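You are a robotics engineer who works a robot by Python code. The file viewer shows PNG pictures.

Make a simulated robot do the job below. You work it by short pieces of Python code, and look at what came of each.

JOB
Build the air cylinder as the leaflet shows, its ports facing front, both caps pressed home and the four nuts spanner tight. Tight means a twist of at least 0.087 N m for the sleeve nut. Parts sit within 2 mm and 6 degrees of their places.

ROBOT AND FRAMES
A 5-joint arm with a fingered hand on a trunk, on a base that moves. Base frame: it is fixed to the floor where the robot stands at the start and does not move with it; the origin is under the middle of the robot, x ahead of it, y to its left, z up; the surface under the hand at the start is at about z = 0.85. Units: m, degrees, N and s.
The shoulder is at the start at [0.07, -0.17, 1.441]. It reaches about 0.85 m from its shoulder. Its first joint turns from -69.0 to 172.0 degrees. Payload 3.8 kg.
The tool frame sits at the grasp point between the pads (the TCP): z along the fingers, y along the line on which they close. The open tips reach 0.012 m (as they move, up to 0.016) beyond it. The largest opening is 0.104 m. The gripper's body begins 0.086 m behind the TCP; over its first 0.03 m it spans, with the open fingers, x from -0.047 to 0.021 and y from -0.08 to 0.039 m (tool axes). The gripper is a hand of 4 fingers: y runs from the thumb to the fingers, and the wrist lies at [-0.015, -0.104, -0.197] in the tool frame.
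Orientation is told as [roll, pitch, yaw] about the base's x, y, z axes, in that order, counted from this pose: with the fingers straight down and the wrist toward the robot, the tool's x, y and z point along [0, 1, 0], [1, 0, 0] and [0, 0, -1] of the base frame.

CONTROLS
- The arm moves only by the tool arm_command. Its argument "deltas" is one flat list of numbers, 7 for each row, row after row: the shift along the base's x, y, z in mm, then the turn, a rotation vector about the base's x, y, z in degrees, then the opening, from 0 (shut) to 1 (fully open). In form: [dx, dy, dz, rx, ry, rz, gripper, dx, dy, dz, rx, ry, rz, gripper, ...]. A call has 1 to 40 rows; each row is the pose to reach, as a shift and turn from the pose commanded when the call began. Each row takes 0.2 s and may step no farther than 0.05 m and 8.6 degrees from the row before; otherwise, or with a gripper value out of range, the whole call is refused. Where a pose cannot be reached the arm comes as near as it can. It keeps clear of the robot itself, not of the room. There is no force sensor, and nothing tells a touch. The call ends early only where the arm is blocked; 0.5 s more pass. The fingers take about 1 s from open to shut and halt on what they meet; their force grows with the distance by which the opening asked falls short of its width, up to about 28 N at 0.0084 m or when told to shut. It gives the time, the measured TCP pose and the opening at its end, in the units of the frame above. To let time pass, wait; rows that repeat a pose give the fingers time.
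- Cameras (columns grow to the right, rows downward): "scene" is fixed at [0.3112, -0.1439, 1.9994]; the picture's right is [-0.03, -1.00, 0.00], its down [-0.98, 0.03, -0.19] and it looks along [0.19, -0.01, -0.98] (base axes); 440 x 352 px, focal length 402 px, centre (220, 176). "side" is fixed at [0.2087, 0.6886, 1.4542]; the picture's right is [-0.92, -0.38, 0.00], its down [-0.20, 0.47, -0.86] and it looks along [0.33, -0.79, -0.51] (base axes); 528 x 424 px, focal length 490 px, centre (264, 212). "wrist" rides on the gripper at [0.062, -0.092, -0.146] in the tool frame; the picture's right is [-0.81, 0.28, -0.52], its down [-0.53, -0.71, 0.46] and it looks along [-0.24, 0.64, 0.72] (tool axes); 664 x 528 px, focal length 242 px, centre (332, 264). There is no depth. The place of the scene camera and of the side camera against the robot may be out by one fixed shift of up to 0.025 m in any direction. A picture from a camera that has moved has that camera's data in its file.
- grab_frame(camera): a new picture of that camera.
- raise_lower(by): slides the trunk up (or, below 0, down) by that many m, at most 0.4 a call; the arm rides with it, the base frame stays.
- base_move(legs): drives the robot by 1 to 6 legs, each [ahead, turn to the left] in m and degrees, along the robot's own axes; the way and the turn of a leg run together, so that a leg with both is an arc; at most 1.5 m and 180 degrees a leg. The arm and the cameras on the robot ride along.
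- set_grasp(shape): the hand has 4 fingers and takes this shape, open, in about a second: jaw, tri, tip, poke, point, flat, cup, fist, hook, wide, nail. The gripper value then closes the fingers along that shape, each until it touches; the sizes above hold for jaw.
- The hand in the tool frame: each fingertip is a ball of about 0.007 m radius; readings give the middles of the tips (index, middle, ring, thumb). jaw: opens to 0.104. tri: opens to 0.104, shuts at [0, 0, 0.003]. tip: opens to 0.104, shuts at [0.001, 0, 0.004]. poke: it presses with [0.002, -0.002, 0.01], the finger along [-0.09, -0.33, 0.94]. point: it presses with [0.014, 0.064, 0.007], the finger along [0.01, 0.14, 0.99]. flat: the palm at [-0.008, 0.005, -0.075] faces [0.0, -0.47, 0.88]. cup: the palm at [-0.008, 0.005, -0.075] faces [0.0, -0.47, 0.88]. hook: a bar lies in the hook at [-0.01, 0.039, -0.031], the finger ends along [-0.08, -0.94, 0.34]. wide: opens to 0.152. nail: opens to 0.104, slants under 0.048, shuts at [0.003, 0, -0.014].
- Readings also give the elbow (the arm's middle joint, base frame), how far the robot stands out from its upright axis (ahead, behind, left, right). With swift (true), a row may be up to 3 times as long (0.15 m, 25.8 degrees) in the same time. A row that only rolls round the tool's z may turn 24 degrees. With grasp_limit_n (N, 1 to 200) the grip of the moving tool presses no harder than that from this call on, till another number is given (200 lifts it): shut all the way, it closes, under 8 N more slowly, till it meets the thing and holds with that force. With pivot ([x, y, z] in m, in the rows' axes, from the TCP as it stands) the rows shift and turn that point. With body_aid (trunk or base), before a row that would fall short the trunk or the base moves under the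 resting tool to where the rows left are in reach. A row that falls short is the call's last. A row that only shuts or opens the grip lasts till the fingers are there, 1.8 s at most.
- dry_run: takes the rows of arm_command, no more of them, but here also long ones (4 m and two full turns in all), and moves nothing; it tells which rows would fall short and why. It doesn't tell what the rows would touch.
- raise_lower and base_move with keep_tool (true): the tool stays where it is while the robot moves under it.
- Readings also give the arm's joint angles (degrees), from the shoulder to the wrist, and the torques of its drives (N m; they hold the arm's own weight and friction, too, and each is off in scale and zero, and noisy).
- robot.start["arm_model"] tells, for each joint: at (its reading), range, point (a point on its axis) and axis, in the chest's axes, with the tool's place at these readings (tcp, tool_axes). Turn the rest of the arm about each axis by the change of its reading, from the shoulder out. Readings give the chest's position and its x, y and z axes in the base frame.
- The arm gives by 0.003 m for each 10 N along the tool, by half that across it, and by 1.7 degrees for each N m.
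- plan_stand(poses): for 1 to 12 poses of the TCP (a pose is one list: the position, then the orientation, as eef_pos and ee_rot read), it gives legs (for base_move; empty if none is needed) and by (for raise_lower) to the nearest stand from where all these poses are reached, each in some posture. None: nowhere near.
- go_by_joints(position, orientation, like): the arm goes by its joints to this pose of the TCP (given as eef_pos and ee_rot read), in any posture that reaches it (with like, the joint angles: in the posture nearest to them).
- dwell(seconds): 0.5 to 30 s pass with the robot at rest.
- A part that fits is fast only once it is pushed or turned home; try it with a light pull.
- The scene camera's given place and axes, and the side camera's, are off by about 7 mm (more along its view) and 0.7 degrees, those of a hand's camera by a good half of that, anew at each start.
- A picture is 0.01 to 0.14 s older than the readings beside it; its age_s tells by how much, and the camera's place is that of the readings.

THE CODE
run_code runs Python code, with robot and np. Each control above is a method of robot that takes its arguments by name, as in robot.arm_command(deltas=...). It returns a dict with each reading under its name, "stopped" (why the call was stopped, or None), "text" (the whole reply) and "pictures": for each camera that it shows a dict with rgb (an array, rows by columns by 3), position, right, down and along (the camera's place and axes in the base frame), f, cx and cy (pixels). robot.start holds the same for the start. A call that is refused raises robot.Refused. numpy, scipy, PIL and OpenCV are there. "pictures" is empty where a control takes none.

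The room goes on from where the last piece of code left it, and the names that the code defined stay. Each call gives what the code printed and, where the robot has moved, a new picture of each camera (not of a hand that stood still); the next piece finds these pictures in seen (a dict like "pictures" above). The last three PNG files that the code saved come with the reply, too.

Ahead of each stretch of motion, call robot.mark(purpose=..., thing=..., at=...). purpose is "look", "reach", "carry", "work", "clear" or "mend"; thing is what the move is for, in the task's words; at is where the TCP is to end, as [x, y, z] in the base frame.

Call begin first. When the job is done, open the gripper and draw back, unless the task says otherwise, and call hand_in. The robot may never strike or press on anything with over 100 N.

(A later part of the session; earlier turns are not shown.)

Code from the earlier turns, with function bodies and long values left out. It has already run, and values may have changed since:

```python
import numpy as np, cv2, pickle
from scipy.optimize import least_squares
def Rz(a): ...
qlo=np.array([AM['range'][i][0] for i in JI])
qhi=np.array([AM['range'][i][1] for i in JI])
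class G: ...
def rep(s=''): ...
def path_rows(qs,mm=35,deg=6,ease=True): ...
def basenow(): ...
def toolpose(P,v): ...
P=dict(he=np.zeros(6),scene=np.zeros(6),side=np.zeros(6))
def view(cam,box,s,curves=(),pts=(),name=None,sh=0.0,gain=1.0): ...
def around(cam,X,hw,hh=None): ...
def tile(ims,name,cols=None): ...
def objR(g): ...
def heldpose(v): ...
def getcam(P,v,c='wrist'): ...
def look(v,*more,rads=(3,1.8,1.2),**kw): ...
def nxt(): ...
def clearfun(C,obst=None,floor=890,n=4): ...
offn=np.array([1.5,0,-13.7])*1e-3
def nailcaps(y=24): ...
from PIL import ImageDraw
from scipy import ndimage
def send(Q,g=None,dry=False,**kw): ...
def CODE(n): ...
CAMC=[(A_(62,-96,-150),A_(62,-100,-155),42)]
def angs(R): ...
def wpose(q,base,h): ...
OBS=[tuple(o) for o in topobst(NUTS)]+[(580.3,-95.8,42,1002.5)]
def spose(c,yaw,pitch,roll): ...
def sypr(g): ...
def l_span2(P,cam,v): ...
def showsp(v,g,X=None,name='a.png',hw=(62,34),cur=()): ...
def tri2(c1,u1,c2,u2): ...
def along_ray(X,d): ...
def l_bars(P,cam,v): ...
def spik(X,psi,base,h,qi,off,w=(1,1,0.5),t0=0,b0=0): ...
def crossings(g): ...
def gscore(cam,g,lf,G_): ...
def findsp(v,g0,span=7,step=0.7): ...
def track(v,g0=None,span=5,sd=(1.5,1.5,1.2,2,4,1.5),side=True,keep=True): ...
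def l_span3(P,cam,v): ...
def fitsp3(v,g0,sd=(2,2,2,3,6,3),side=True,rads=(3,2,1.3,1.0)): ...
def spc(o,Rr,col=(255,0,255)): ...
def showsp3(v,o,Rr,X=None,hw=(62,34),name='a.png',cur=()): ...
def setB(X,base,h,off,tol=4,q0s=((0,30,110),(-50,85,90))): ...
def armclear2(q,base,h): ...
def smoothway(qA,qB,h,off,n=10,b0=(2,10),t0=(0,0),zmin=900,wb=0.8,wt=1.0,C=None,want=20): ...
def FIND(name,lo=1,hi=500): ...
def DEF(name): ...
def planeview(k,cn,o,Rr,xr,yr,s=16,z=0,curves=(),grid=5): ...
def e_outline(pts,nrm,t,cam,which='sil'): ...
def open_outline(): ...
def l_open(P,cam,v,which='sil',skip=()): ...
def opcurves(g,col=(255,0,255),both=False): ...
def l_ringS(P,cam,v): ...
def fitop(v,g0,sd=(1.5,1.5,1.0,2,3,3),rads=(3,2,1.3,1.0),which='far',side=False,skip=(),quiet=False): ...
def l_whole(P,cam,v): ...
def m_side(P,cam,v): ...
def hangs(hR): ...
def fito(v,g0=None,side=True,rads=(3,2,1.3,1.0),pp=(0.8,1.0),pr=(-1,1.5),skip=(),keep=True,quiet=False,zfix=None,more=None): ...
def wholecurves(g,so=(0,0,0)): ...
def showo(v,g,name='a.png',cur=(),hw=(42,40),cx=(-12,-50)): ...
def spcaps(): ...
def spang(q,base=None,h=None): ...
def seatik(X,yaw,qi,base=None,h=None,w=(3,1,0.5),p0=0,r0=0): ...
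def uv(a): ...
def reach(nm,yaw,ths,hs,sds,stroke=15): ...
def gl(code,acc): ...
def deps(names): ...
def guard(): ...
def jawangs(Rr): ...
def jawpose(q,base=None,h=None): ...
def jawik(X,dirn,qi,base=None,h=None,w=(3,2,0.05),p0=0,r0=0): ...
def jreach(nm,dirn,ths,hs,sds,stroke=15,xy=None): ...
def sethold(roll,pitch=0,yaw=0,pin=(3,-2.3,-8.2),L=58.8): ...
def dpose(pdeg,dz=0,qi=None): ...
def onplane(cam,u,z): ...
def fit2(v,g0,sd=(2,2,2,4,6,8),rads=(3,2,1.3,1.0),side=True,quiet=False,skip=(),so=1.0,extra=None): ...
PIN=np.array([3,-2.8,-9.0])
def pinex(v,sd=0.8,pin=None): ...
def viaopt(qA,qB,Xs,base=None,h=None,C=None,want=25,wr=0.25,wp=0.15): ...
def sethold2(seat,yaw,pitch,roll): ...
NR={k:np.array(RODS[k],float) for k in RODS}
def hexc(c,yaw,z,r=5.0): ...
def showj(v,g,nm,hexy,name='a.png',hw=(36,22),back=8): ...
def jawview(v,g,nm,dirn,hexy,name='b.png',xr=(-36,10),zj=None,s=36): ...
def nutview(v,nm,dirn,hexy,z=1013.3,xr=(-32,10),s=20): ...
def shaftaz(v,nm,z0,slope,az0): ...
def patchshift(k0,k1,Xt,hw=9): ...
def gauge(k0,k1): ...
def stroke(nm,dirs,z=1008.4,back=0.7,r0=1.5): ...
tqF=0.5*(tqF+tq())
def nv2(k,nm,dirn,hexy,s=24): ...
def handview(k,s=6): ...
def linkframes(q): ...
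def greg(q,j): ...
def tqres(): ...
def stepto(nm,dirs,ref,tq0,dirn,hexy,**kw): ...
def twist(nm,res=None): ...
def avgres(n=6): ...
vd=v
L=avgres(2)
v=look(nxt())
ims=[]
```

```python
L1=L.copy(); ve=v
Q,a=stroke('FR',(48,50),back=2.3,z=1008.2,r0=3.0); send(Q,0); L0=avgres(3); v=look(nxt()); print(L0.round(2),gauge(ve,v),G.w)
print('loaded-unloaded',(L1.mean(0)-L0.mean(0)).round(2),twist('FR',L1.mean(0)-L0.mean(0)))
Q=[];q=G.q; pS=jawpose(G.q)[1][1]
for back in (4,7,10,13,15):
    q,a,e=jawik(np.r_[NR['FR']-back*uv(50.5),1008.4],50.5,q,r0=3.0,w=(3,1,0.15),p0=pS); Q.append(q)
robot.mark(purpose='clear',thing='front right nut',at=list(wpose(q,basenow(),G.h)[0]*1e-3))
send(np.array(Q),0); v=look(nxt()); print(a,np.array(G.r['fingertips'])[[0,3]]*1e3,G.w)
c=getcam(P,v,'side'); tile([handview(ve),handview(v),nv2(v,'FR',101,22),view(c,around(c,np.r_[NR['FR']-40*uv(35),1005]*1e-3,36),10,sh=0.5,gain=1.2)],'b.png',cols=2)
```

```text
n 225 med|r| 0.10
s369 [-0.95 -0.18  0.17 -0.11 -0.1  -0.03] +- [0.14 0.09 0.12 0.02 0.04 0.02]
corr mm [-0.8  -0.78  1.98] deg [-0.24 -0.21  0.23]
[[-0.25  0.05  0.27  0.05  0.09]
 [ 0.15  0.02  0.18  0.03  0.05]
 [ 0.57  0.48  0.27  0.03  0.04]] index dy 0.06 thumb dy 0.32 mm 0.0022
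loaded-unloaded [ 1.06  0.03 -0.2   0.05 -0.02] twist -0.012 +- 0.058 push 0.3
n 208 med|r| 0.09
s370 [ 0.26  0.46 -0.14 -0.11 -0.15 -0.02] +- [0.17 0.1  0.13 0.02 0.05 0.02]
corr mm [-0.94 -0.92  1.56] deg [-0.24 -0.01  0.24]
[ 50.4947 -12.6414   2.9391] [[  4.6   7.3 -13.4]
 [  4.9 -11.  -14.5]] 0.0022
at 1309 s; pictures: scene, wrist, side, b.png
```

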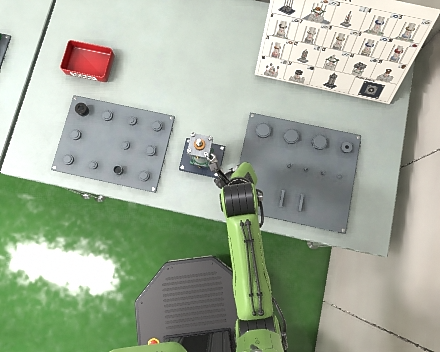

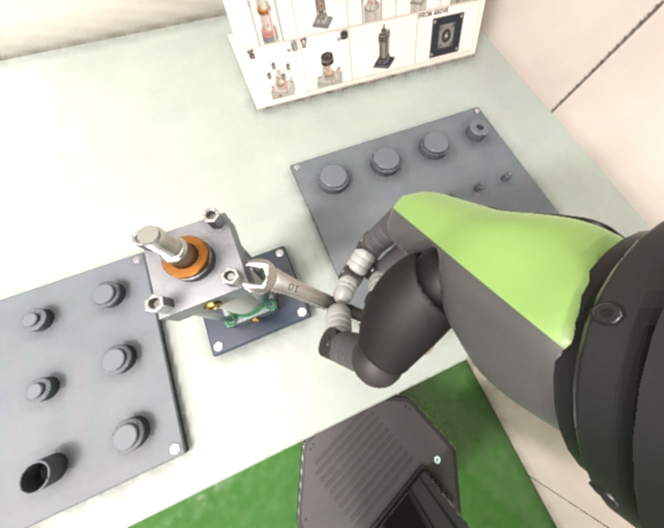

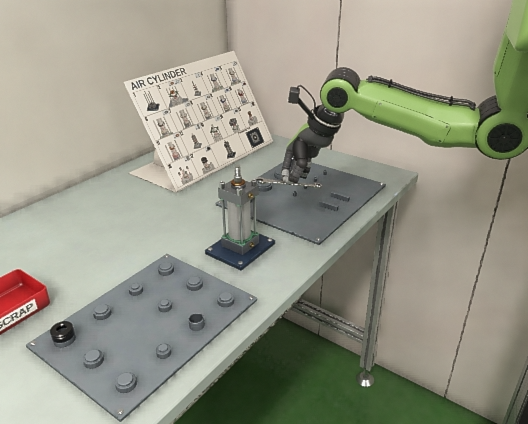

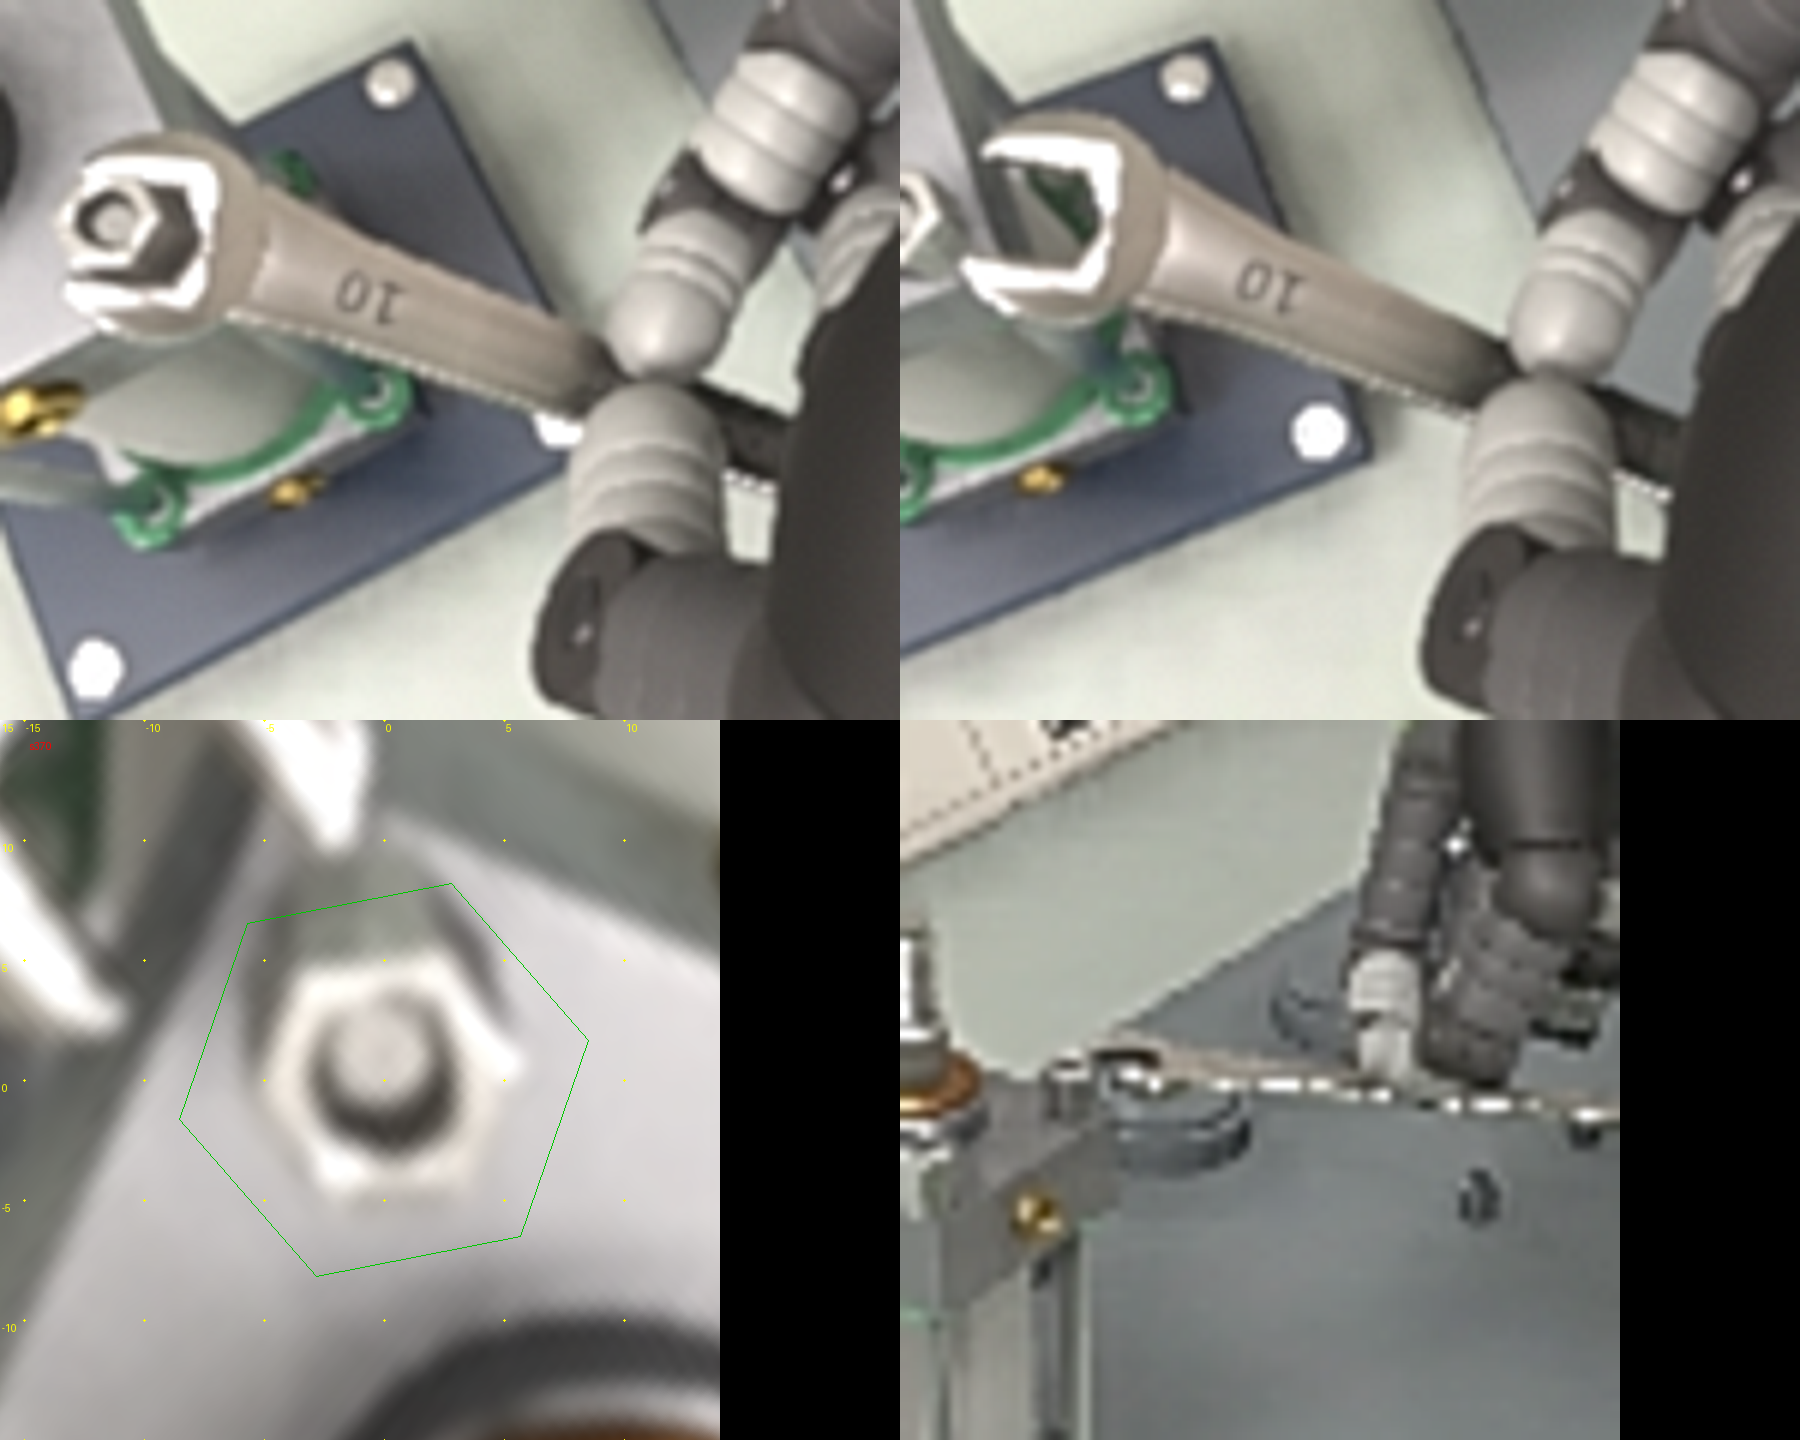

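```python
g0=heldpose(v); cs=getcam(P,v,'side'); cam=getcam(P,v)
for r0_ in (0,10):
    y_,p_,r_=sypr(g0); g=fit2(v,spose(g0[:3]+[0,0,4],y_-2,p_-4,r_+r0_),sd=(2,2,2,4,5,6),rads=(3,2,1.3,1.0),so=0.3,extra=pinex(v,2.0))
showo(v,g,hw=(55,42),cx=(-25,-60))
DEF('fitnut'); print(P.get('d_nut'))
```

```text
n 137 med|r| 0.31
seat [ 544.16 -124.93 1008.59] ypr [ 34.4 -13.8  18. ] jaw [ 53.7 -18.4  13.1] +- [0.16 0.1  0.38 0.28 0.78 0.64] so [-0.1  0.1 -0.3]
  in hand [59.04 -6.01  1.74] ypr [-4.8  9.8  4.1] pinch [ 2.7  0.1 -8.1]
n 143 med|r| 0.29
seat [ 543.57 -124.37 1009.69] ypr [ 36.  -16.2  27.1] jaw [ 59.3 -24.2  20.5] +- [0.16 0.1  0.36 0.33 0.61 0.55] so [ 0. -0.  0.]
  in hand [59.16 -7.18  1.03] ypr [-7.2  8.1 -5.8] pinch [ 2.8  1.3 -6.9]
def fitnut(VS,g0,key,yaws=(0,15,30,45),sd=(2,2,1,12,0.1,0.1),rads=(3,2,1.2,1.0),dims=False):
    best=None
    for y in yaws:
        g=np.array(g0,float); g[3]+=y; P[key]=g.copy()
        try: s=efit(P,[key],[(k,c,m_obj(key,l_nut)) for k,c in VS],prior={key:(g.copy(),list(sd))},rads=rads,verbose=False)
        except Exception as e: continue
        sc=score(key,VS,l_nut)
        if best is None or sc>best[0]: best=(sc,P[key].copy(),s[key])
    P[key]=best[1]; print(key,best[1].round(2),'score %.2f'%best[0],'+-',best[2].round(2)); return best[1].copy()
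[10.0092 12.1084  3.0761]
at 1309 s; pictures: a.png
```

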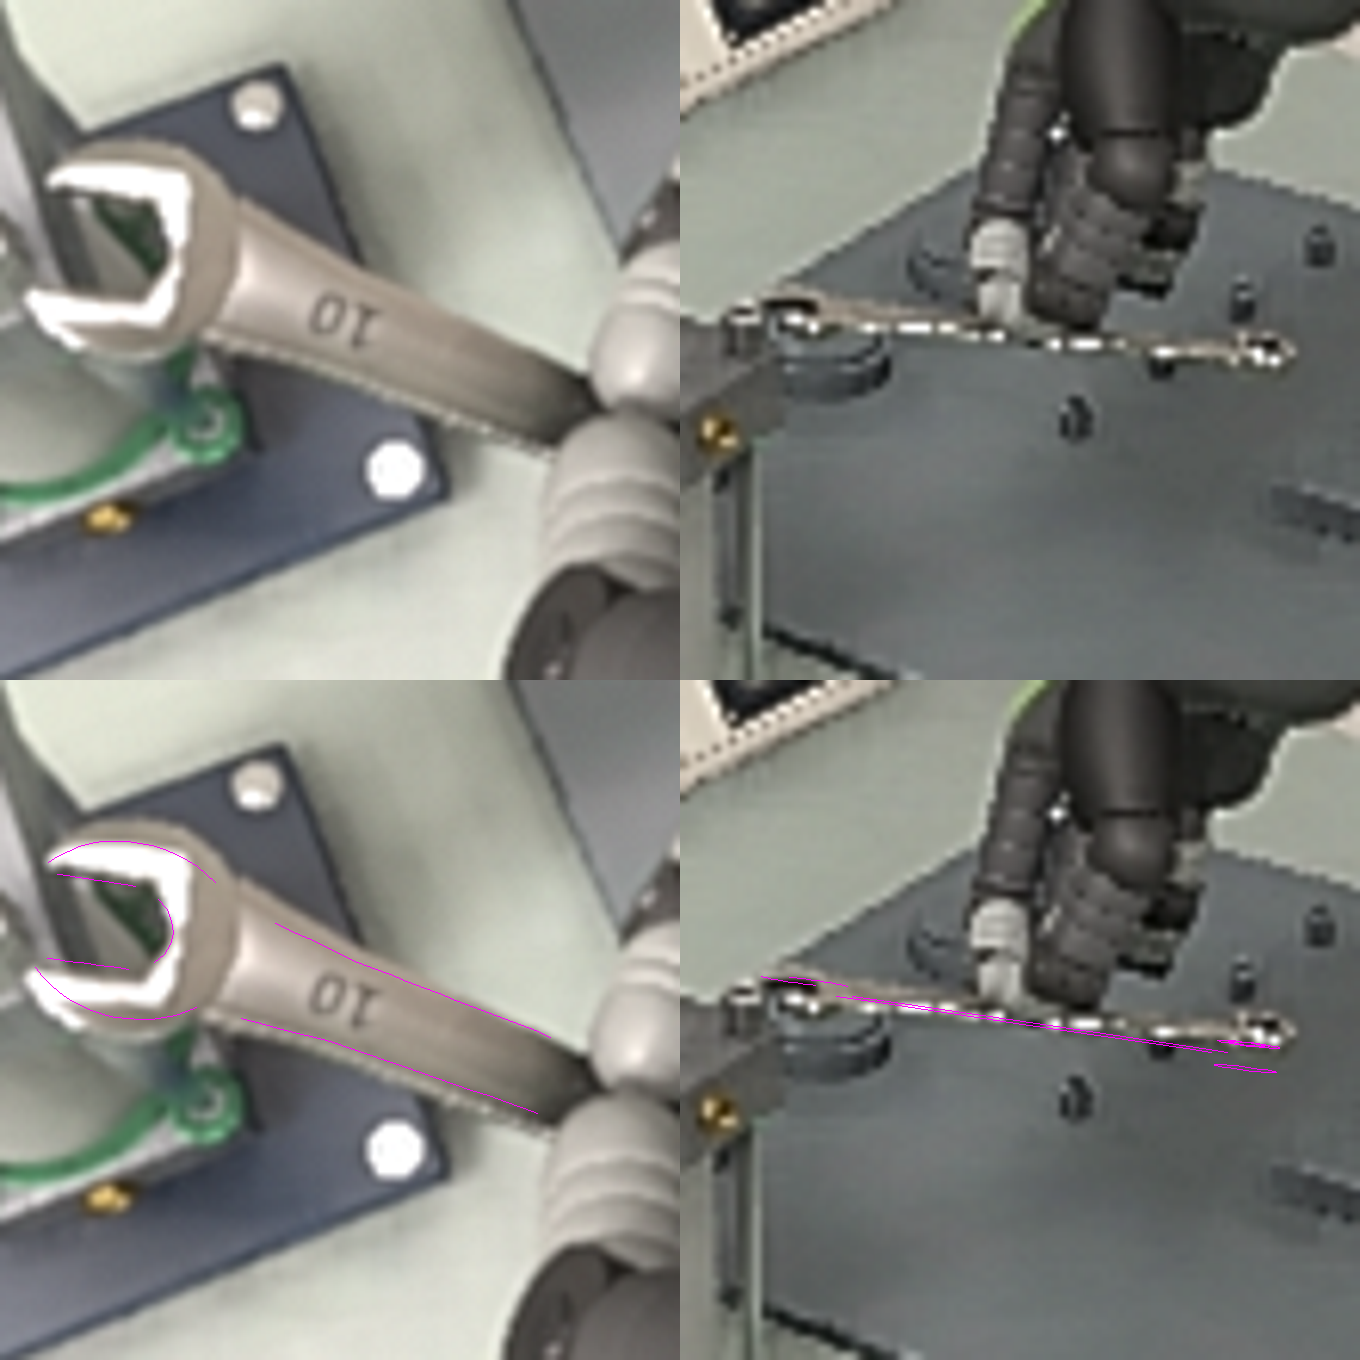

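```python
guard(); bb=basenow(); sethold2((59,-6.3,0.5),-3,8.5,15)
def levelpose(c,z,qi,beta=-2,tilt=0):
    def f(q):
        p_,R_=wpose(q,basenow(),G.h); a=angs(R_); return np.r_[p_+R_@offn*1e3-np.r_[c,z],a[1]-beta,a[2]-tilt]
    s=least_squares(f,qi,bounds=(qlo+2,qhi-2)); return s.x,angs(wpose(s.x,basenow(),G.h)[1]),s.cost
cD=np.array([535,-275.]); qD,aD,e=levelpose(cD,882,np.array([5,15,70,-41,27.])); print(qD.round(1),aD.round(1),e,spang(qD))
W=viaopt(G.q,qD,[(540,-142,1004),(541,-175,965),(545,-205,910)],wr=0.3,wp=0.05); Q=path_rows(W,mm=18,deg=4.5)
C=nailcaps(11)+spcaps()+CAMC; cf=clearfun(C,OBS,floor=858.6)
for q in Q: c_,a=spang(q); print(q.round(),c_.round(),a.round(),cf(q).min().round(),armclear2(q,bb,G.h))
robot.mark(purpose='mend',thing='spanner',at=list(wpose(qD,bb,G.h)[0]*1e-3))
send(Q,0); v=look(nxt(),rads=(5,3,1.8,1.2)); rep(); print(np.array(G.r['fingertips'])[[0,3]]*1e3)
g=heldpose(v); P['so']=np.zeros(3); showo(v,g,hw=(55,35),cx=(-25,-50))
```

```text
[  2.2  13.6  75.3 -45.1  24.7] [-15.7  -2.    0. ] 3.210360646331415e-24 (array([ 544.0015, -217.8043,  868.0285]), array([ 77.6163,   8.3901, -13.1477]))
[ -3.   5. 108. -81.  72.] [ 543. -127. 1009.] [ 34. -14.   7.] -1.0 (127, 'wrist', 'cap')
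[ -4.   6. 108. -79.  69.] [ 541. -131. 1007.] [ 38. -13.   4.] 1.0 (128, 'wrist', 'cap')
[ -4.   7. 108. -78.  65.] [ 540. -137. 1005.] [ 42. -13.   2.] 5.0 (130, 'wrist', 'cap')
[ -4.   8. 107. -76.  61.] [ 541. -142. 1003.] [ 46. -12.  -1.] 9.0 (131, 'wrist', 'cap')
[ -4.   9. 106. -74.  58.] [ 542. -151.  996.] [ 50. -10.  -4.] 15.0 (130, 'wrist', 'cap')
[ -4.  11. 103. -71.  54.] [ 542. -162.  983.] [53. -8. -6.] 24.0 (127, 'cam', 'rod')
[ -3.  12. 100. -68.  51.] [ 542. -173.  968.] [56. -5. -7.] 33.0 (118, 'cam', 'cap')
[ -3.  12.  97. -65.  47.] [ 542. -182.  952.] [60. -3. -8.] 42.0 (108, 'cam', 'cap')
[ -2.  13.  93. -62.  43.] [ 543. -192.  936.] [62. -1. -9.] 51.0 (99, 'cam', 'cap')
[ -1.  14.  89. -59.  40.] [ 544. -201.  920.] [ 65.   1. -10.] 50.0 (91, 'cam', 'cap')
[  0.  14.  85. -55.  35.] [ 544. -207.  902.] [ 69.   4. -11.] 32.0 (85, 'cam', 'cap')
[  1.  14.  80. -50.  30.] [ 544. -212.  886.] [ 73.   6. -12.] 16.0 (84, 'cam', 'cap')
[  2.  14.  77. -47.  27.] [ 544. -216.  873.] [ 76.   8. -13.] 4.0 (85, 'cam', 'cap')
[  2.  14.  75. -45.  25.] [ 544. -218.  868.] [ 78.   8. -13.] -2.0 (86, 'cam', 'cap')
n 96 med|r| 0.08
s371 [-0.52 -0.64 -0.39 -0.06 -0.04  0.01] +- [0.14 0.04 0.14 0.04 0.05 0.03]
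corr mm [-0.31 -1.01  1.71] deg [-0.14 -0.12  0.31]
 t1312.6 p [ 0.5355 -0.2755  0.8695] rpy [  0.2   1.9 -15.6] w0.0025 h1.4835 base [ 0.0349 -0.0256  5.2   ] | meas-model mm [ 0.4 -0.1  2.8] deg [-0.1 -0.2  0.3]
[[  4.6   7.3 -13.4]
 [  4.9 -11.  -14.5]]
at 1313 s; pictures: scene, wrist, side, a.png
```

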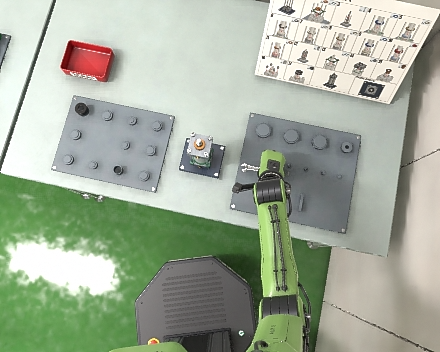

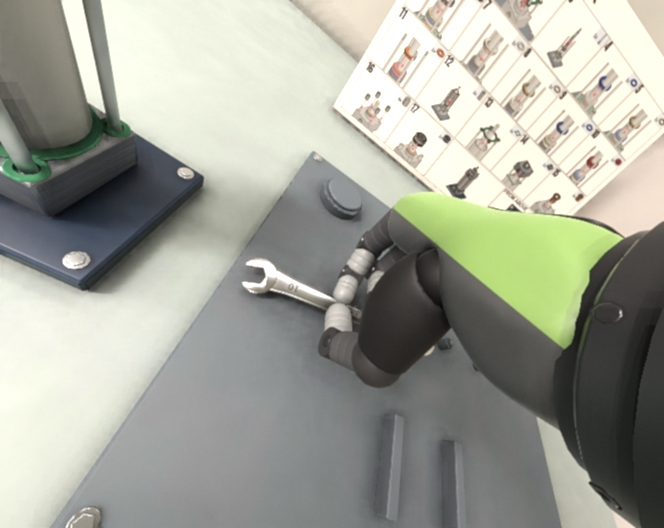

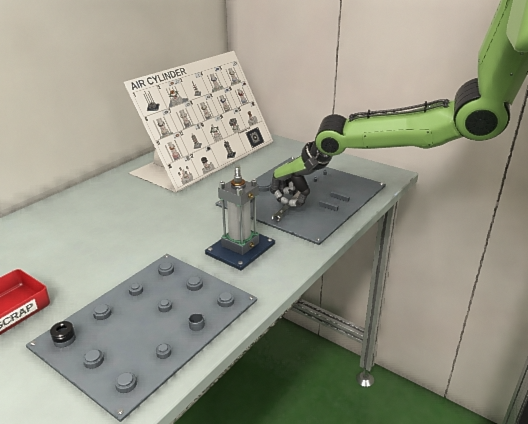

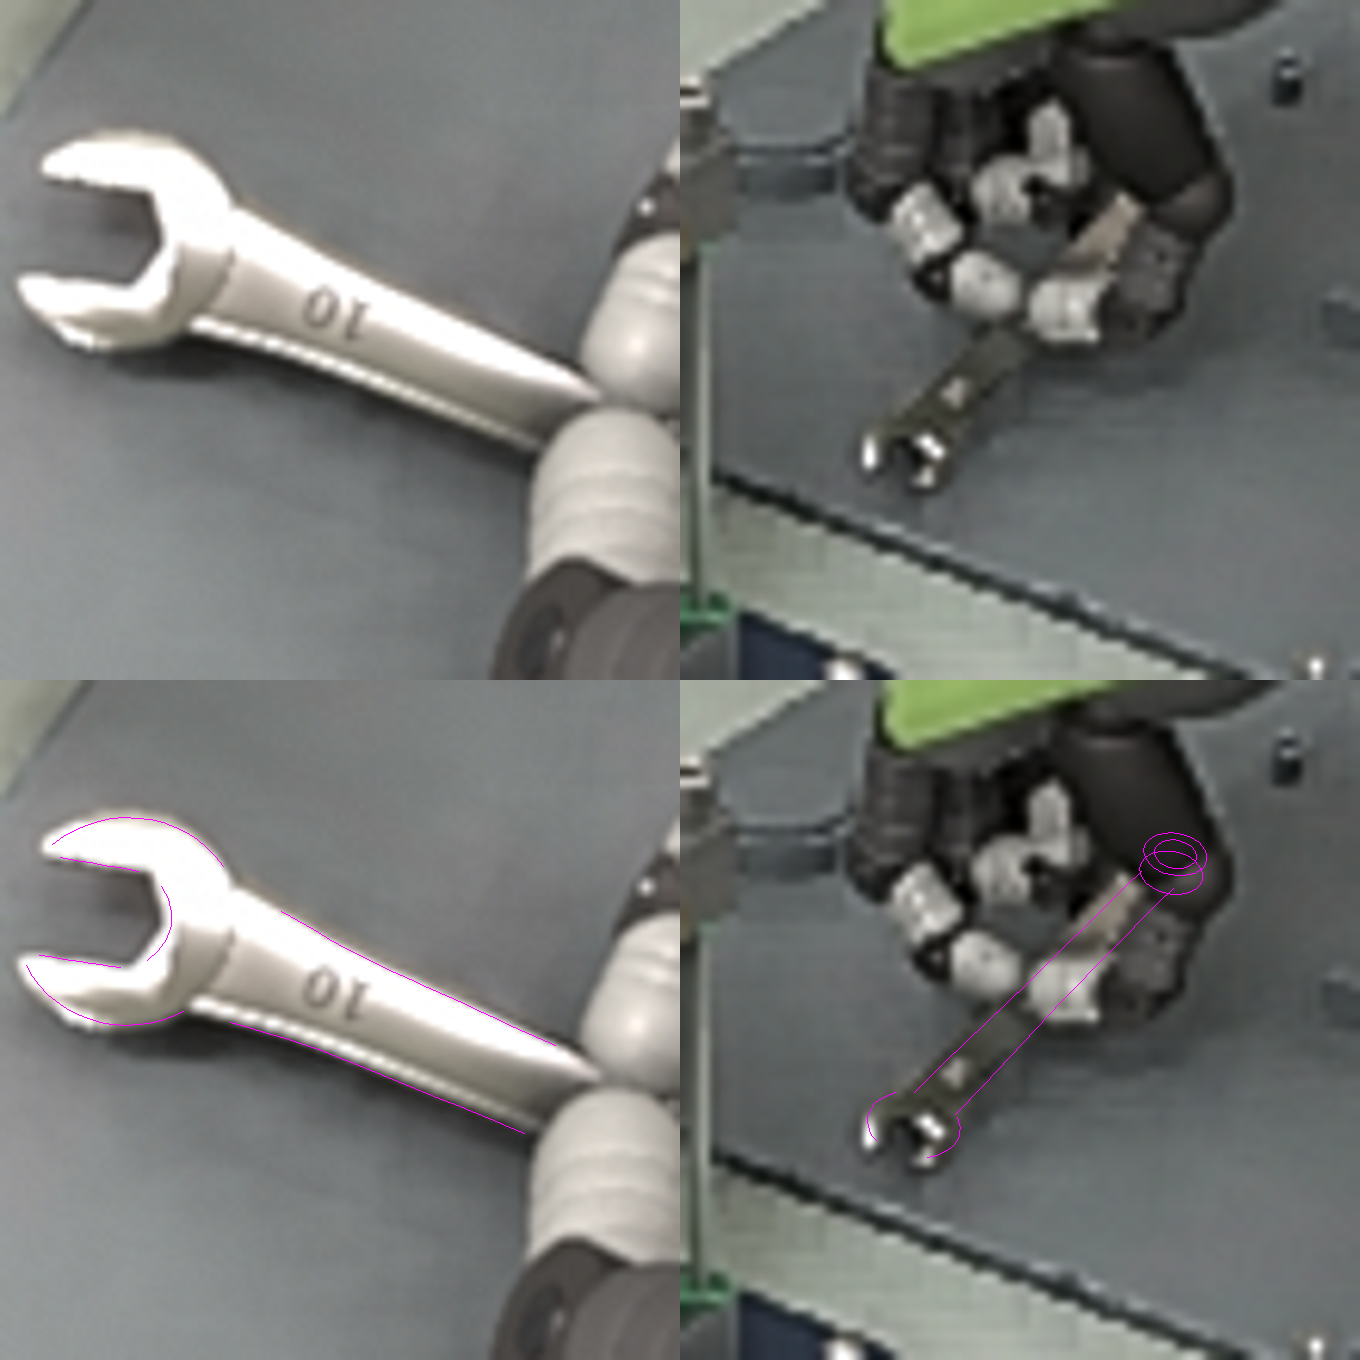

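```python
ims=[]
for k in ('s352','s354','s356','s357','s370','s371'):
    p,R=toolpose(P,k); sethold2((59.2,-6.0,2),-2.5,10,31); Rj=R@G.hR@Rz(15)
    im=planeview(k,'wrist',(p+R@G.ho)*1e3,Rj,(-16,11),(-14,14),s=22,z=0,grid=2,curves=[np.array([[-5,s_*5.2],[9,s_*5.2]]) for s_ in (1,-1)]); ImageDraw.Draw(im).text((30,20),k,fill=(255,0,0)); ims.append(im)
tile(ims,'a.png',cols=3)
ims=[view(getcam(P,k),[305,270,375,340],8,sh=0.4,gain=1.4) for k in ('s352','s354','s357','s366','s370','s371')]; tile(ims,'b.png',cols=3)
```

```text
at 1313 s; pictures: a.png, b.png
```

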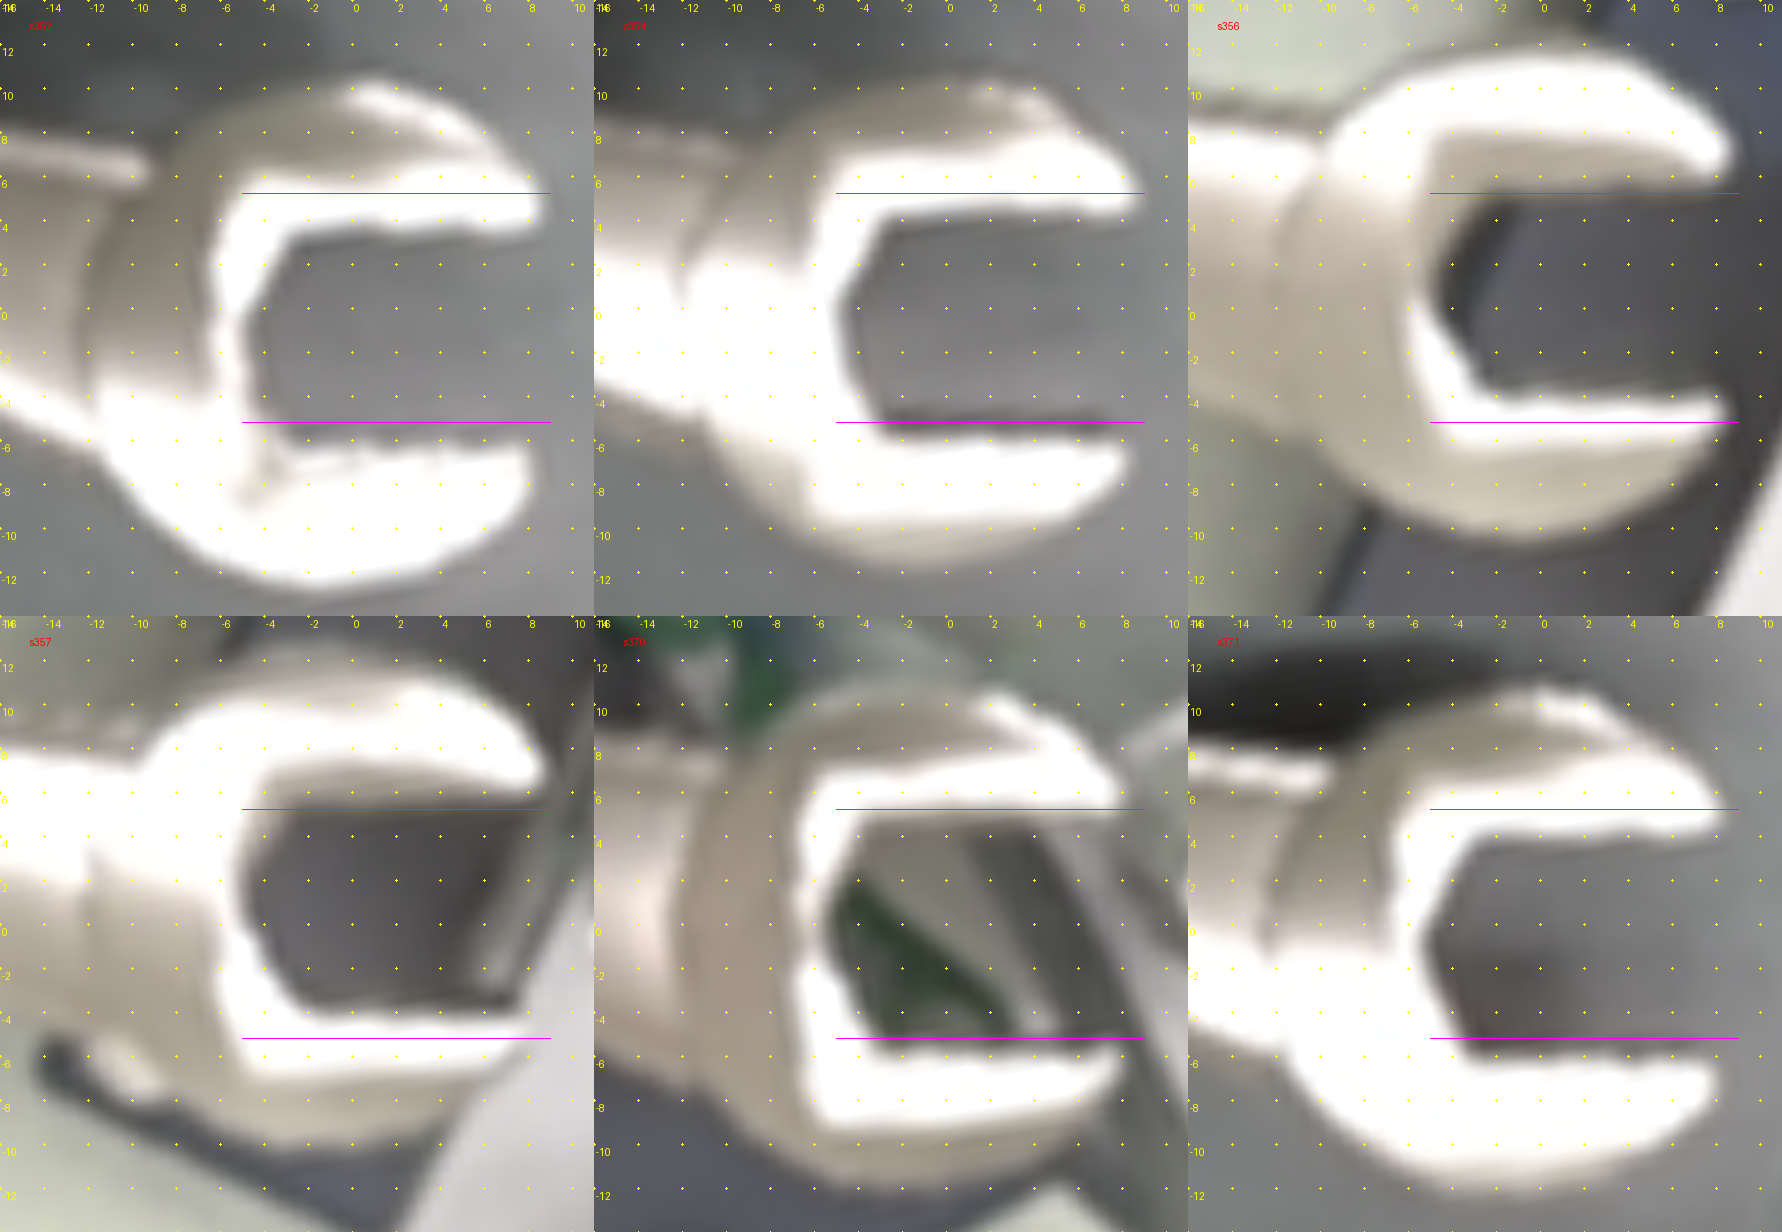

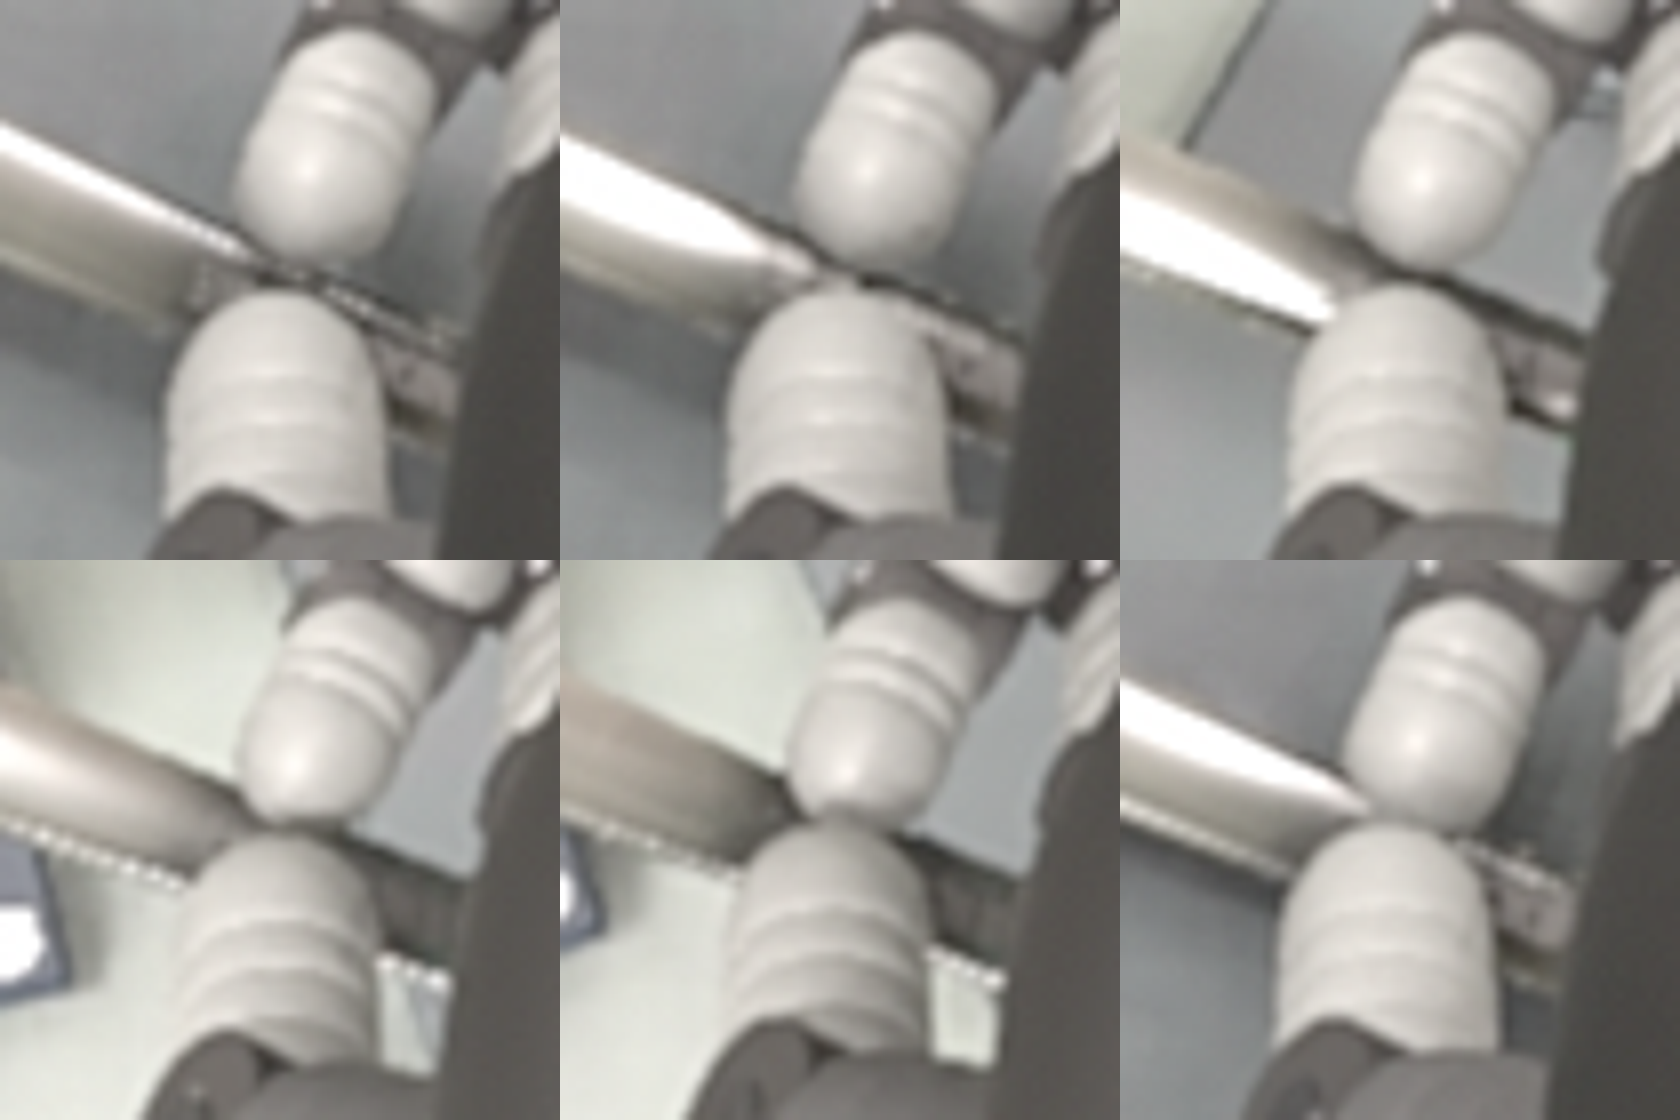

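```python
Q=[];q=G.q
for z in (879,875.5,872.5,871,871,871,870):
    q,a,e=levelpose(cD,z,q); Q.append(q)
send(np.array(Q),[0,0,0,0.06,0.14,0.22,0.22]); v=look(nxt()); rep()
cam=getcam(P,v); g0=spose([544,-217.5,860.8],77,0.7,0)
def findop(v,g0,span=6,dyaw=(-8,-6,-4,-2,0,2,4,6,8)):
    cam=getcam(P,v); a=ndimage.gaussian_filter(cam['rgb'].astype(float).mean(2),0.5); G_=np.gradient(a)[::-1]; y,p_,r_=sypr(g0); Rr=objR(g0); best=[]
    lf=lambda P,cc,vv:[e for e in l_open(P,cc,vv,'far') if e[0][3].any()]
    for dx in np.arange(-span*0.5,span*0.5+.1,1.0):
        for dy in np.arange(-span,span+.1,1.0):
            for da in dyaw: g=spose(g0[:3]+Rr@[dx,dy,0],y+da,p_,r_); best.append((gscore(cam,g,lf,G_),tuple(g)))
    return np.array(max(best)[1])
g=fitop(v,findop(v,g0),sd=(1,1,0.1,2,0.2,0.2),which='far',rads=(1.5,1.2,1.0)); gT=g.copy()
p,R=toolpose(P,v); T=np.array(G.r['fingertips']); print(((p+T[[0,3]]@R.T)*1e3).round(1),g[:3]+objR(g)@[-57.5,-1.4,0])
P['so']=np.zeros(3); showo(v,g,hw=(65,35),cx=(-30,-50))
```

```text
n 83 med|r| 0.08
s372 [-0.29  0.49  0.48 -0.01 -0.05 -0.02] +- [0.15 0.04 0.15 0.04 0.05 0.03]
corr mm [-1.2  -1.29  1.88] deg [-0.07 -0.22  0.21]
 t1314.9 p [ 0.5336 -0.2759  0.8555] rpy [  0.    2.  -15.1] w0.0223 h1.4835 base [ 0.0349 -0.0256  5.2   ] | meas-model mm [-0.8 -0.6  0.9] deg [-0.1 -0.1  0.2]
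n 35 med|r| 0.37
seat [ 537.21 -219.15  860.83] ypr [81.3  0.7  0. ] +- [0.12 0.23 0.1  0.28 0.2  0.2 ]
  in hand [ 56.49 -11.28  -3.89] yaw -6.4 pitch 1.0 roll 1.9
[[ 552.6 -278.8  870. ]
 [ 516.2 -270.5  872.7]] [ 529.9124 -276.197   861.5504]
at 1315 s; pictures: scene, wrist, side, a.png
```

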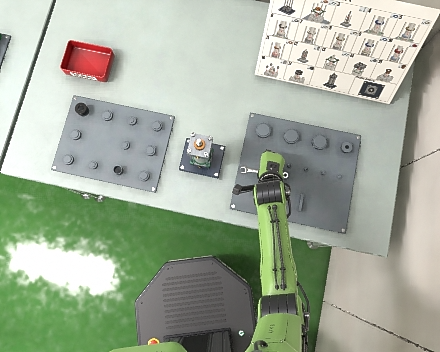

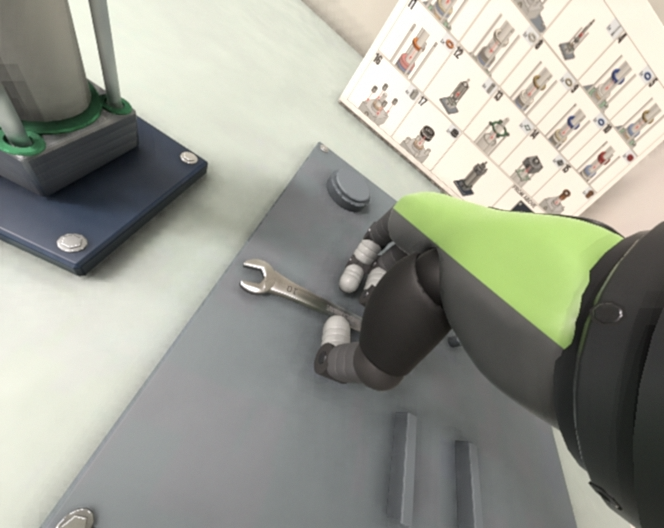

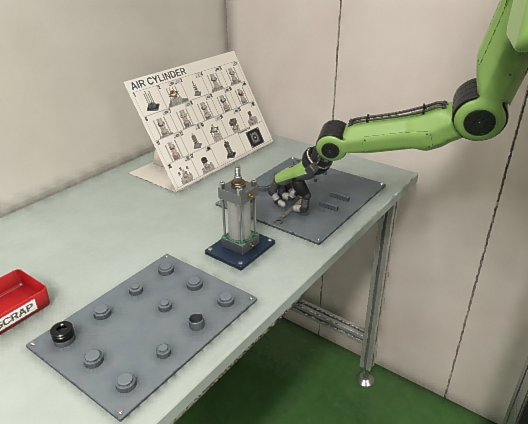

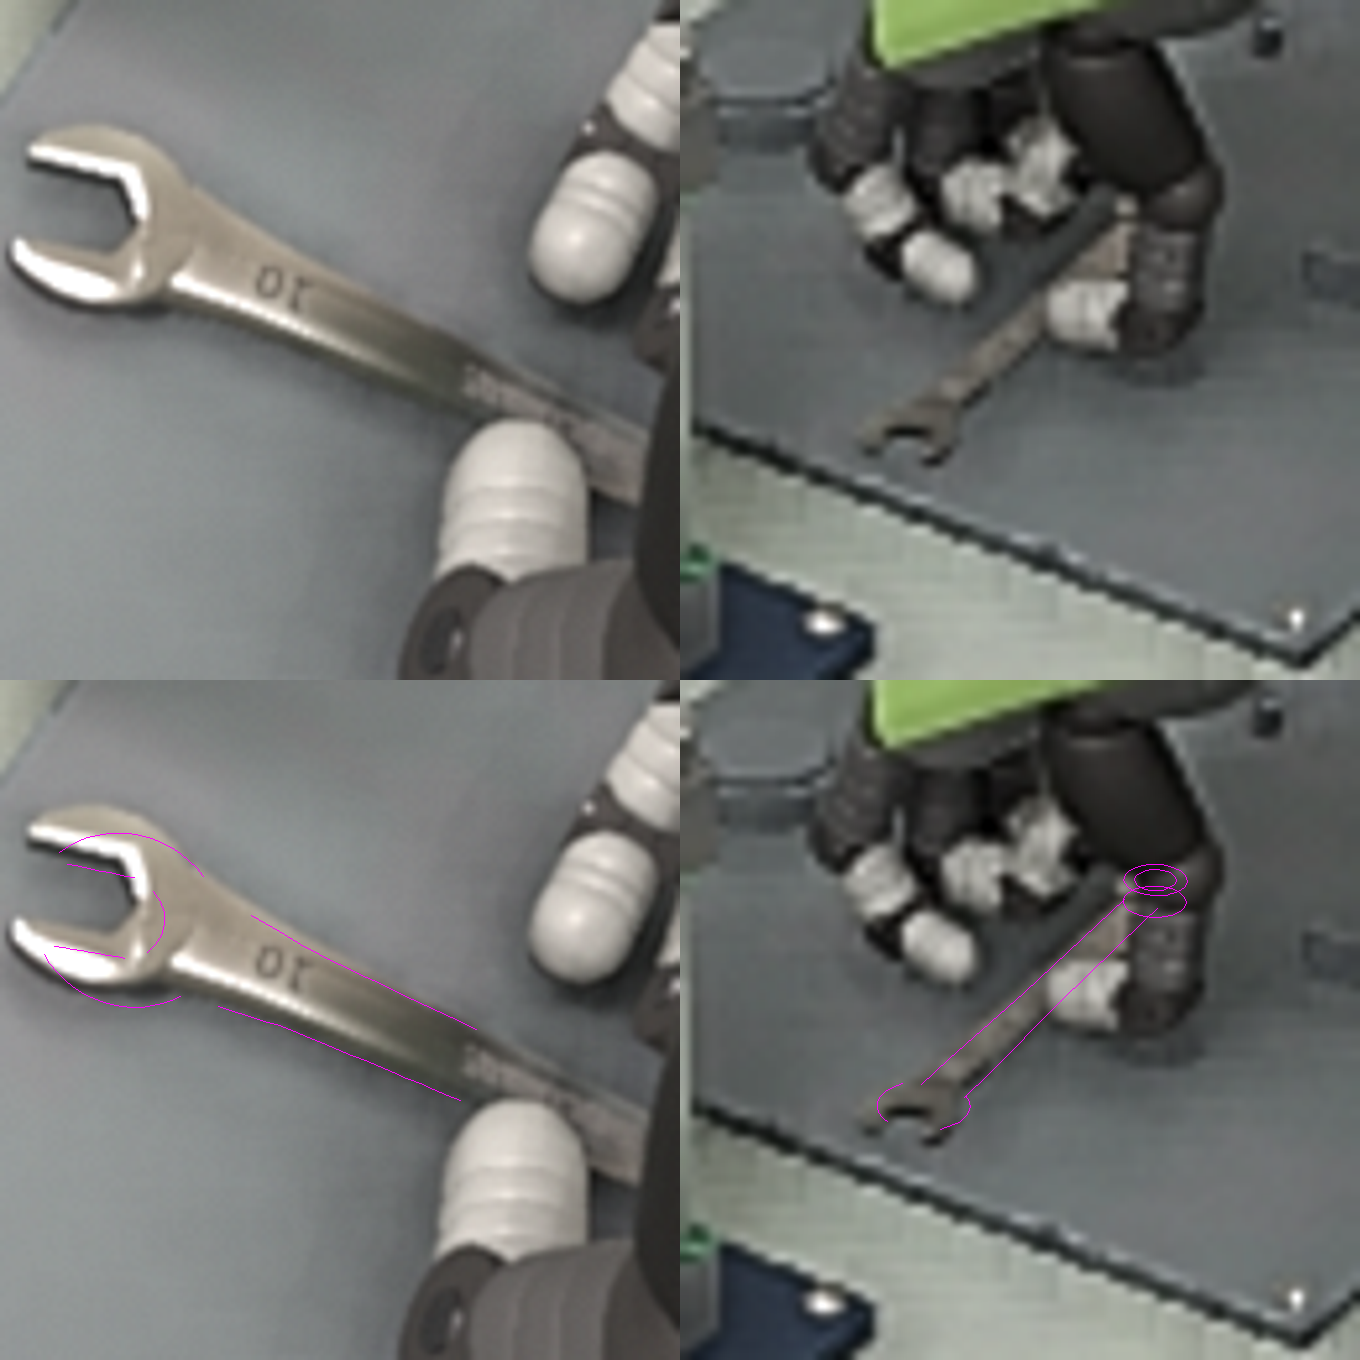

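```python
import time
guard()
for n in ['send','path_rows','grip','look','levelpose','spik','jawik','stepto','stroke']:
    try:
        DEF(n)
    except Exception as e:
        print(n,e)
```

```text
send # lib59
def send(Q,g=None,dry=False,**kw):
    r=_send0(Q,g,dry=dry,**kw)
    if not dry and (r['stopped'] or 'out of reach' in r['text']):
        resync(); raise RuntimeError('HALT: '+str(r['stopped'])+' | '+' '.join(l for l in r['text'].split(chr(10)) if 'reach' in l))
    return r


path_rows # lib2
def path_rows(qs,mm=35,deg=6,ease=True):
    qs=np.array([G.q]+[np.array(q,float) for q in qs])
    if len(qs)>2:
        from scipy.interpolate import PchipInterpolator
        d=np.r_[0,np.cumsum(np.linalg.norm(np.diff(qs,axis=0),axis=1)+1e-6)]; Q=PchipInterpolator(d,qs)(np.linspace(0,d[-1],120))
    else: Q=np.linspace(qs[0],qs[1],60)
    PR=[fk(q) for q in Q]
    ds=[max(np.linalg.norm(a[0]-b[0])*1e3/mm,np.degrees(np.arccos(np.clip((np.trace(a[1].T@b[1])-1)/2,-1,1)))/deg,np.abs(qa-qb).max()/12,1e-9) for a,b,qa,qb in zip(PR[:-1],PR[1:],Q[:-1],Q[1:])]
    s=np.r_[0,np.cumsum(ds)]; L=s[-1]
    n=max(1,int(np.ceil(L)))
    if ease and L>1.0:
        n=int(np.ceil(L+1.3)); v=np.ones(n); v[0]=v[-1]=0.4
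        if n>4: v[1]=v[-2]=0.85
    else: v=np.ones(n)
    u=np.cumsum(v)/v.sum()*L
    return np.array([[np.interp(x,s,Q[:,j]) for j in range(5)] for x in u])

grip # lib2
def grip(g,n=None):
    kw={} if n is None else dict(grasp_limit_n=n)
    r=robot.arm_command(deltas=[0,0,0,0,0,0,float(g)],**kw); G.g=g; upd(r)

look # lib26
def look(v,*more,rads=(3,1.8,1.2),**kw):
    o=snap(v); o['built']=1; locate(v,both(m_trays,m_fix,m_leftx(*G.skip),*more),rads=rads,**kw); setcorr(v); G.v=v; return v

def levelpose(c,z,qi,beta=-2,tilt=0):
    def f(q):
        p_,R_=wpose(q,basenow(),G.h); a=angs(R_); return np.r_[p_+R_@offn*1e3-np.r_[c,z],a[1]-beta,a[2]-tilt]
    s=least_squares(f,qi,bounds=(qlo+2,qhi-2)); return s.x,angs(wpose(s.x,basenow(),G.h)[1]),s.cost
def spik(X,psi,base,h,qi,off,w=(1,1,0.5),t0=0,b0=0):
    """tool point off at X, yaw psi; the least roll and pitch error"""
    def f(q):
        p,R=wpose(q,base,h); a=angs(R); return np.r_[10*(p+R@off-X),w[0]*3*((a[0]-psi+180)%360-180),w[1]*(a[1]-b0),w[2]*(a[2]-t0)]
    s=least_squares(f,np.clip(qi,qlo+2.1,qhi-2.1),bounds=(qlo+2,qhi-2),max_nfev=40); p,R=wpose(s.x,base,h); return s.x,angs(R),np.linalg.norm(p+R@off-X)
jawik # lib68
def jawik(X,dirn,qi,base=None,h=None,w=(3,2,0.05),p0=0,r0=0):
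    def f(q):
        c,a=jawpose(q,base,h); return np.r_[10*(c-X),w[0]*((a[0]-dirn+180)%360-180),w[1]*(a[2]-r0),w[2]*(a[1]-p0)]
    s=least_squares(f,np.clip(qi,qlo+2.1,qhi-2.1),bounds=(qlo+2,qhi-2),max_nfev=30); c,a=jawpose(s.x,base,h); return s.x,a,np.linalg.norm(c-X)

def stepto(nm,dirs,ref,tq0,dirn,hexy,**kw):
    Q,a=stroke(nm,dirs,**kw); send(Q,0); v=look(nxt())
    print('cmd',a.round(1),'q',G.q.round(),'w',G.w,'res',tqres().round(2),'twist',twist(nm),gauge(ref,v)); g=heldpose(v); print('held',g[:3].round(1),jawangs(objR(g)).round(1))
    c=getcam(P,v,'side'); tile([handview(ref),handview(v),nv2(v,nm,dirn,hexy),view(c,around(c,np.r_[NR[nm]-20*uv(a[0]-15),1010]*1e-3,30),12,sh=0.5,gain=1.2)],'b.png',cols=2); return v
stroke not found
at 1315 s; pictures: none, as the robot has not moved
```

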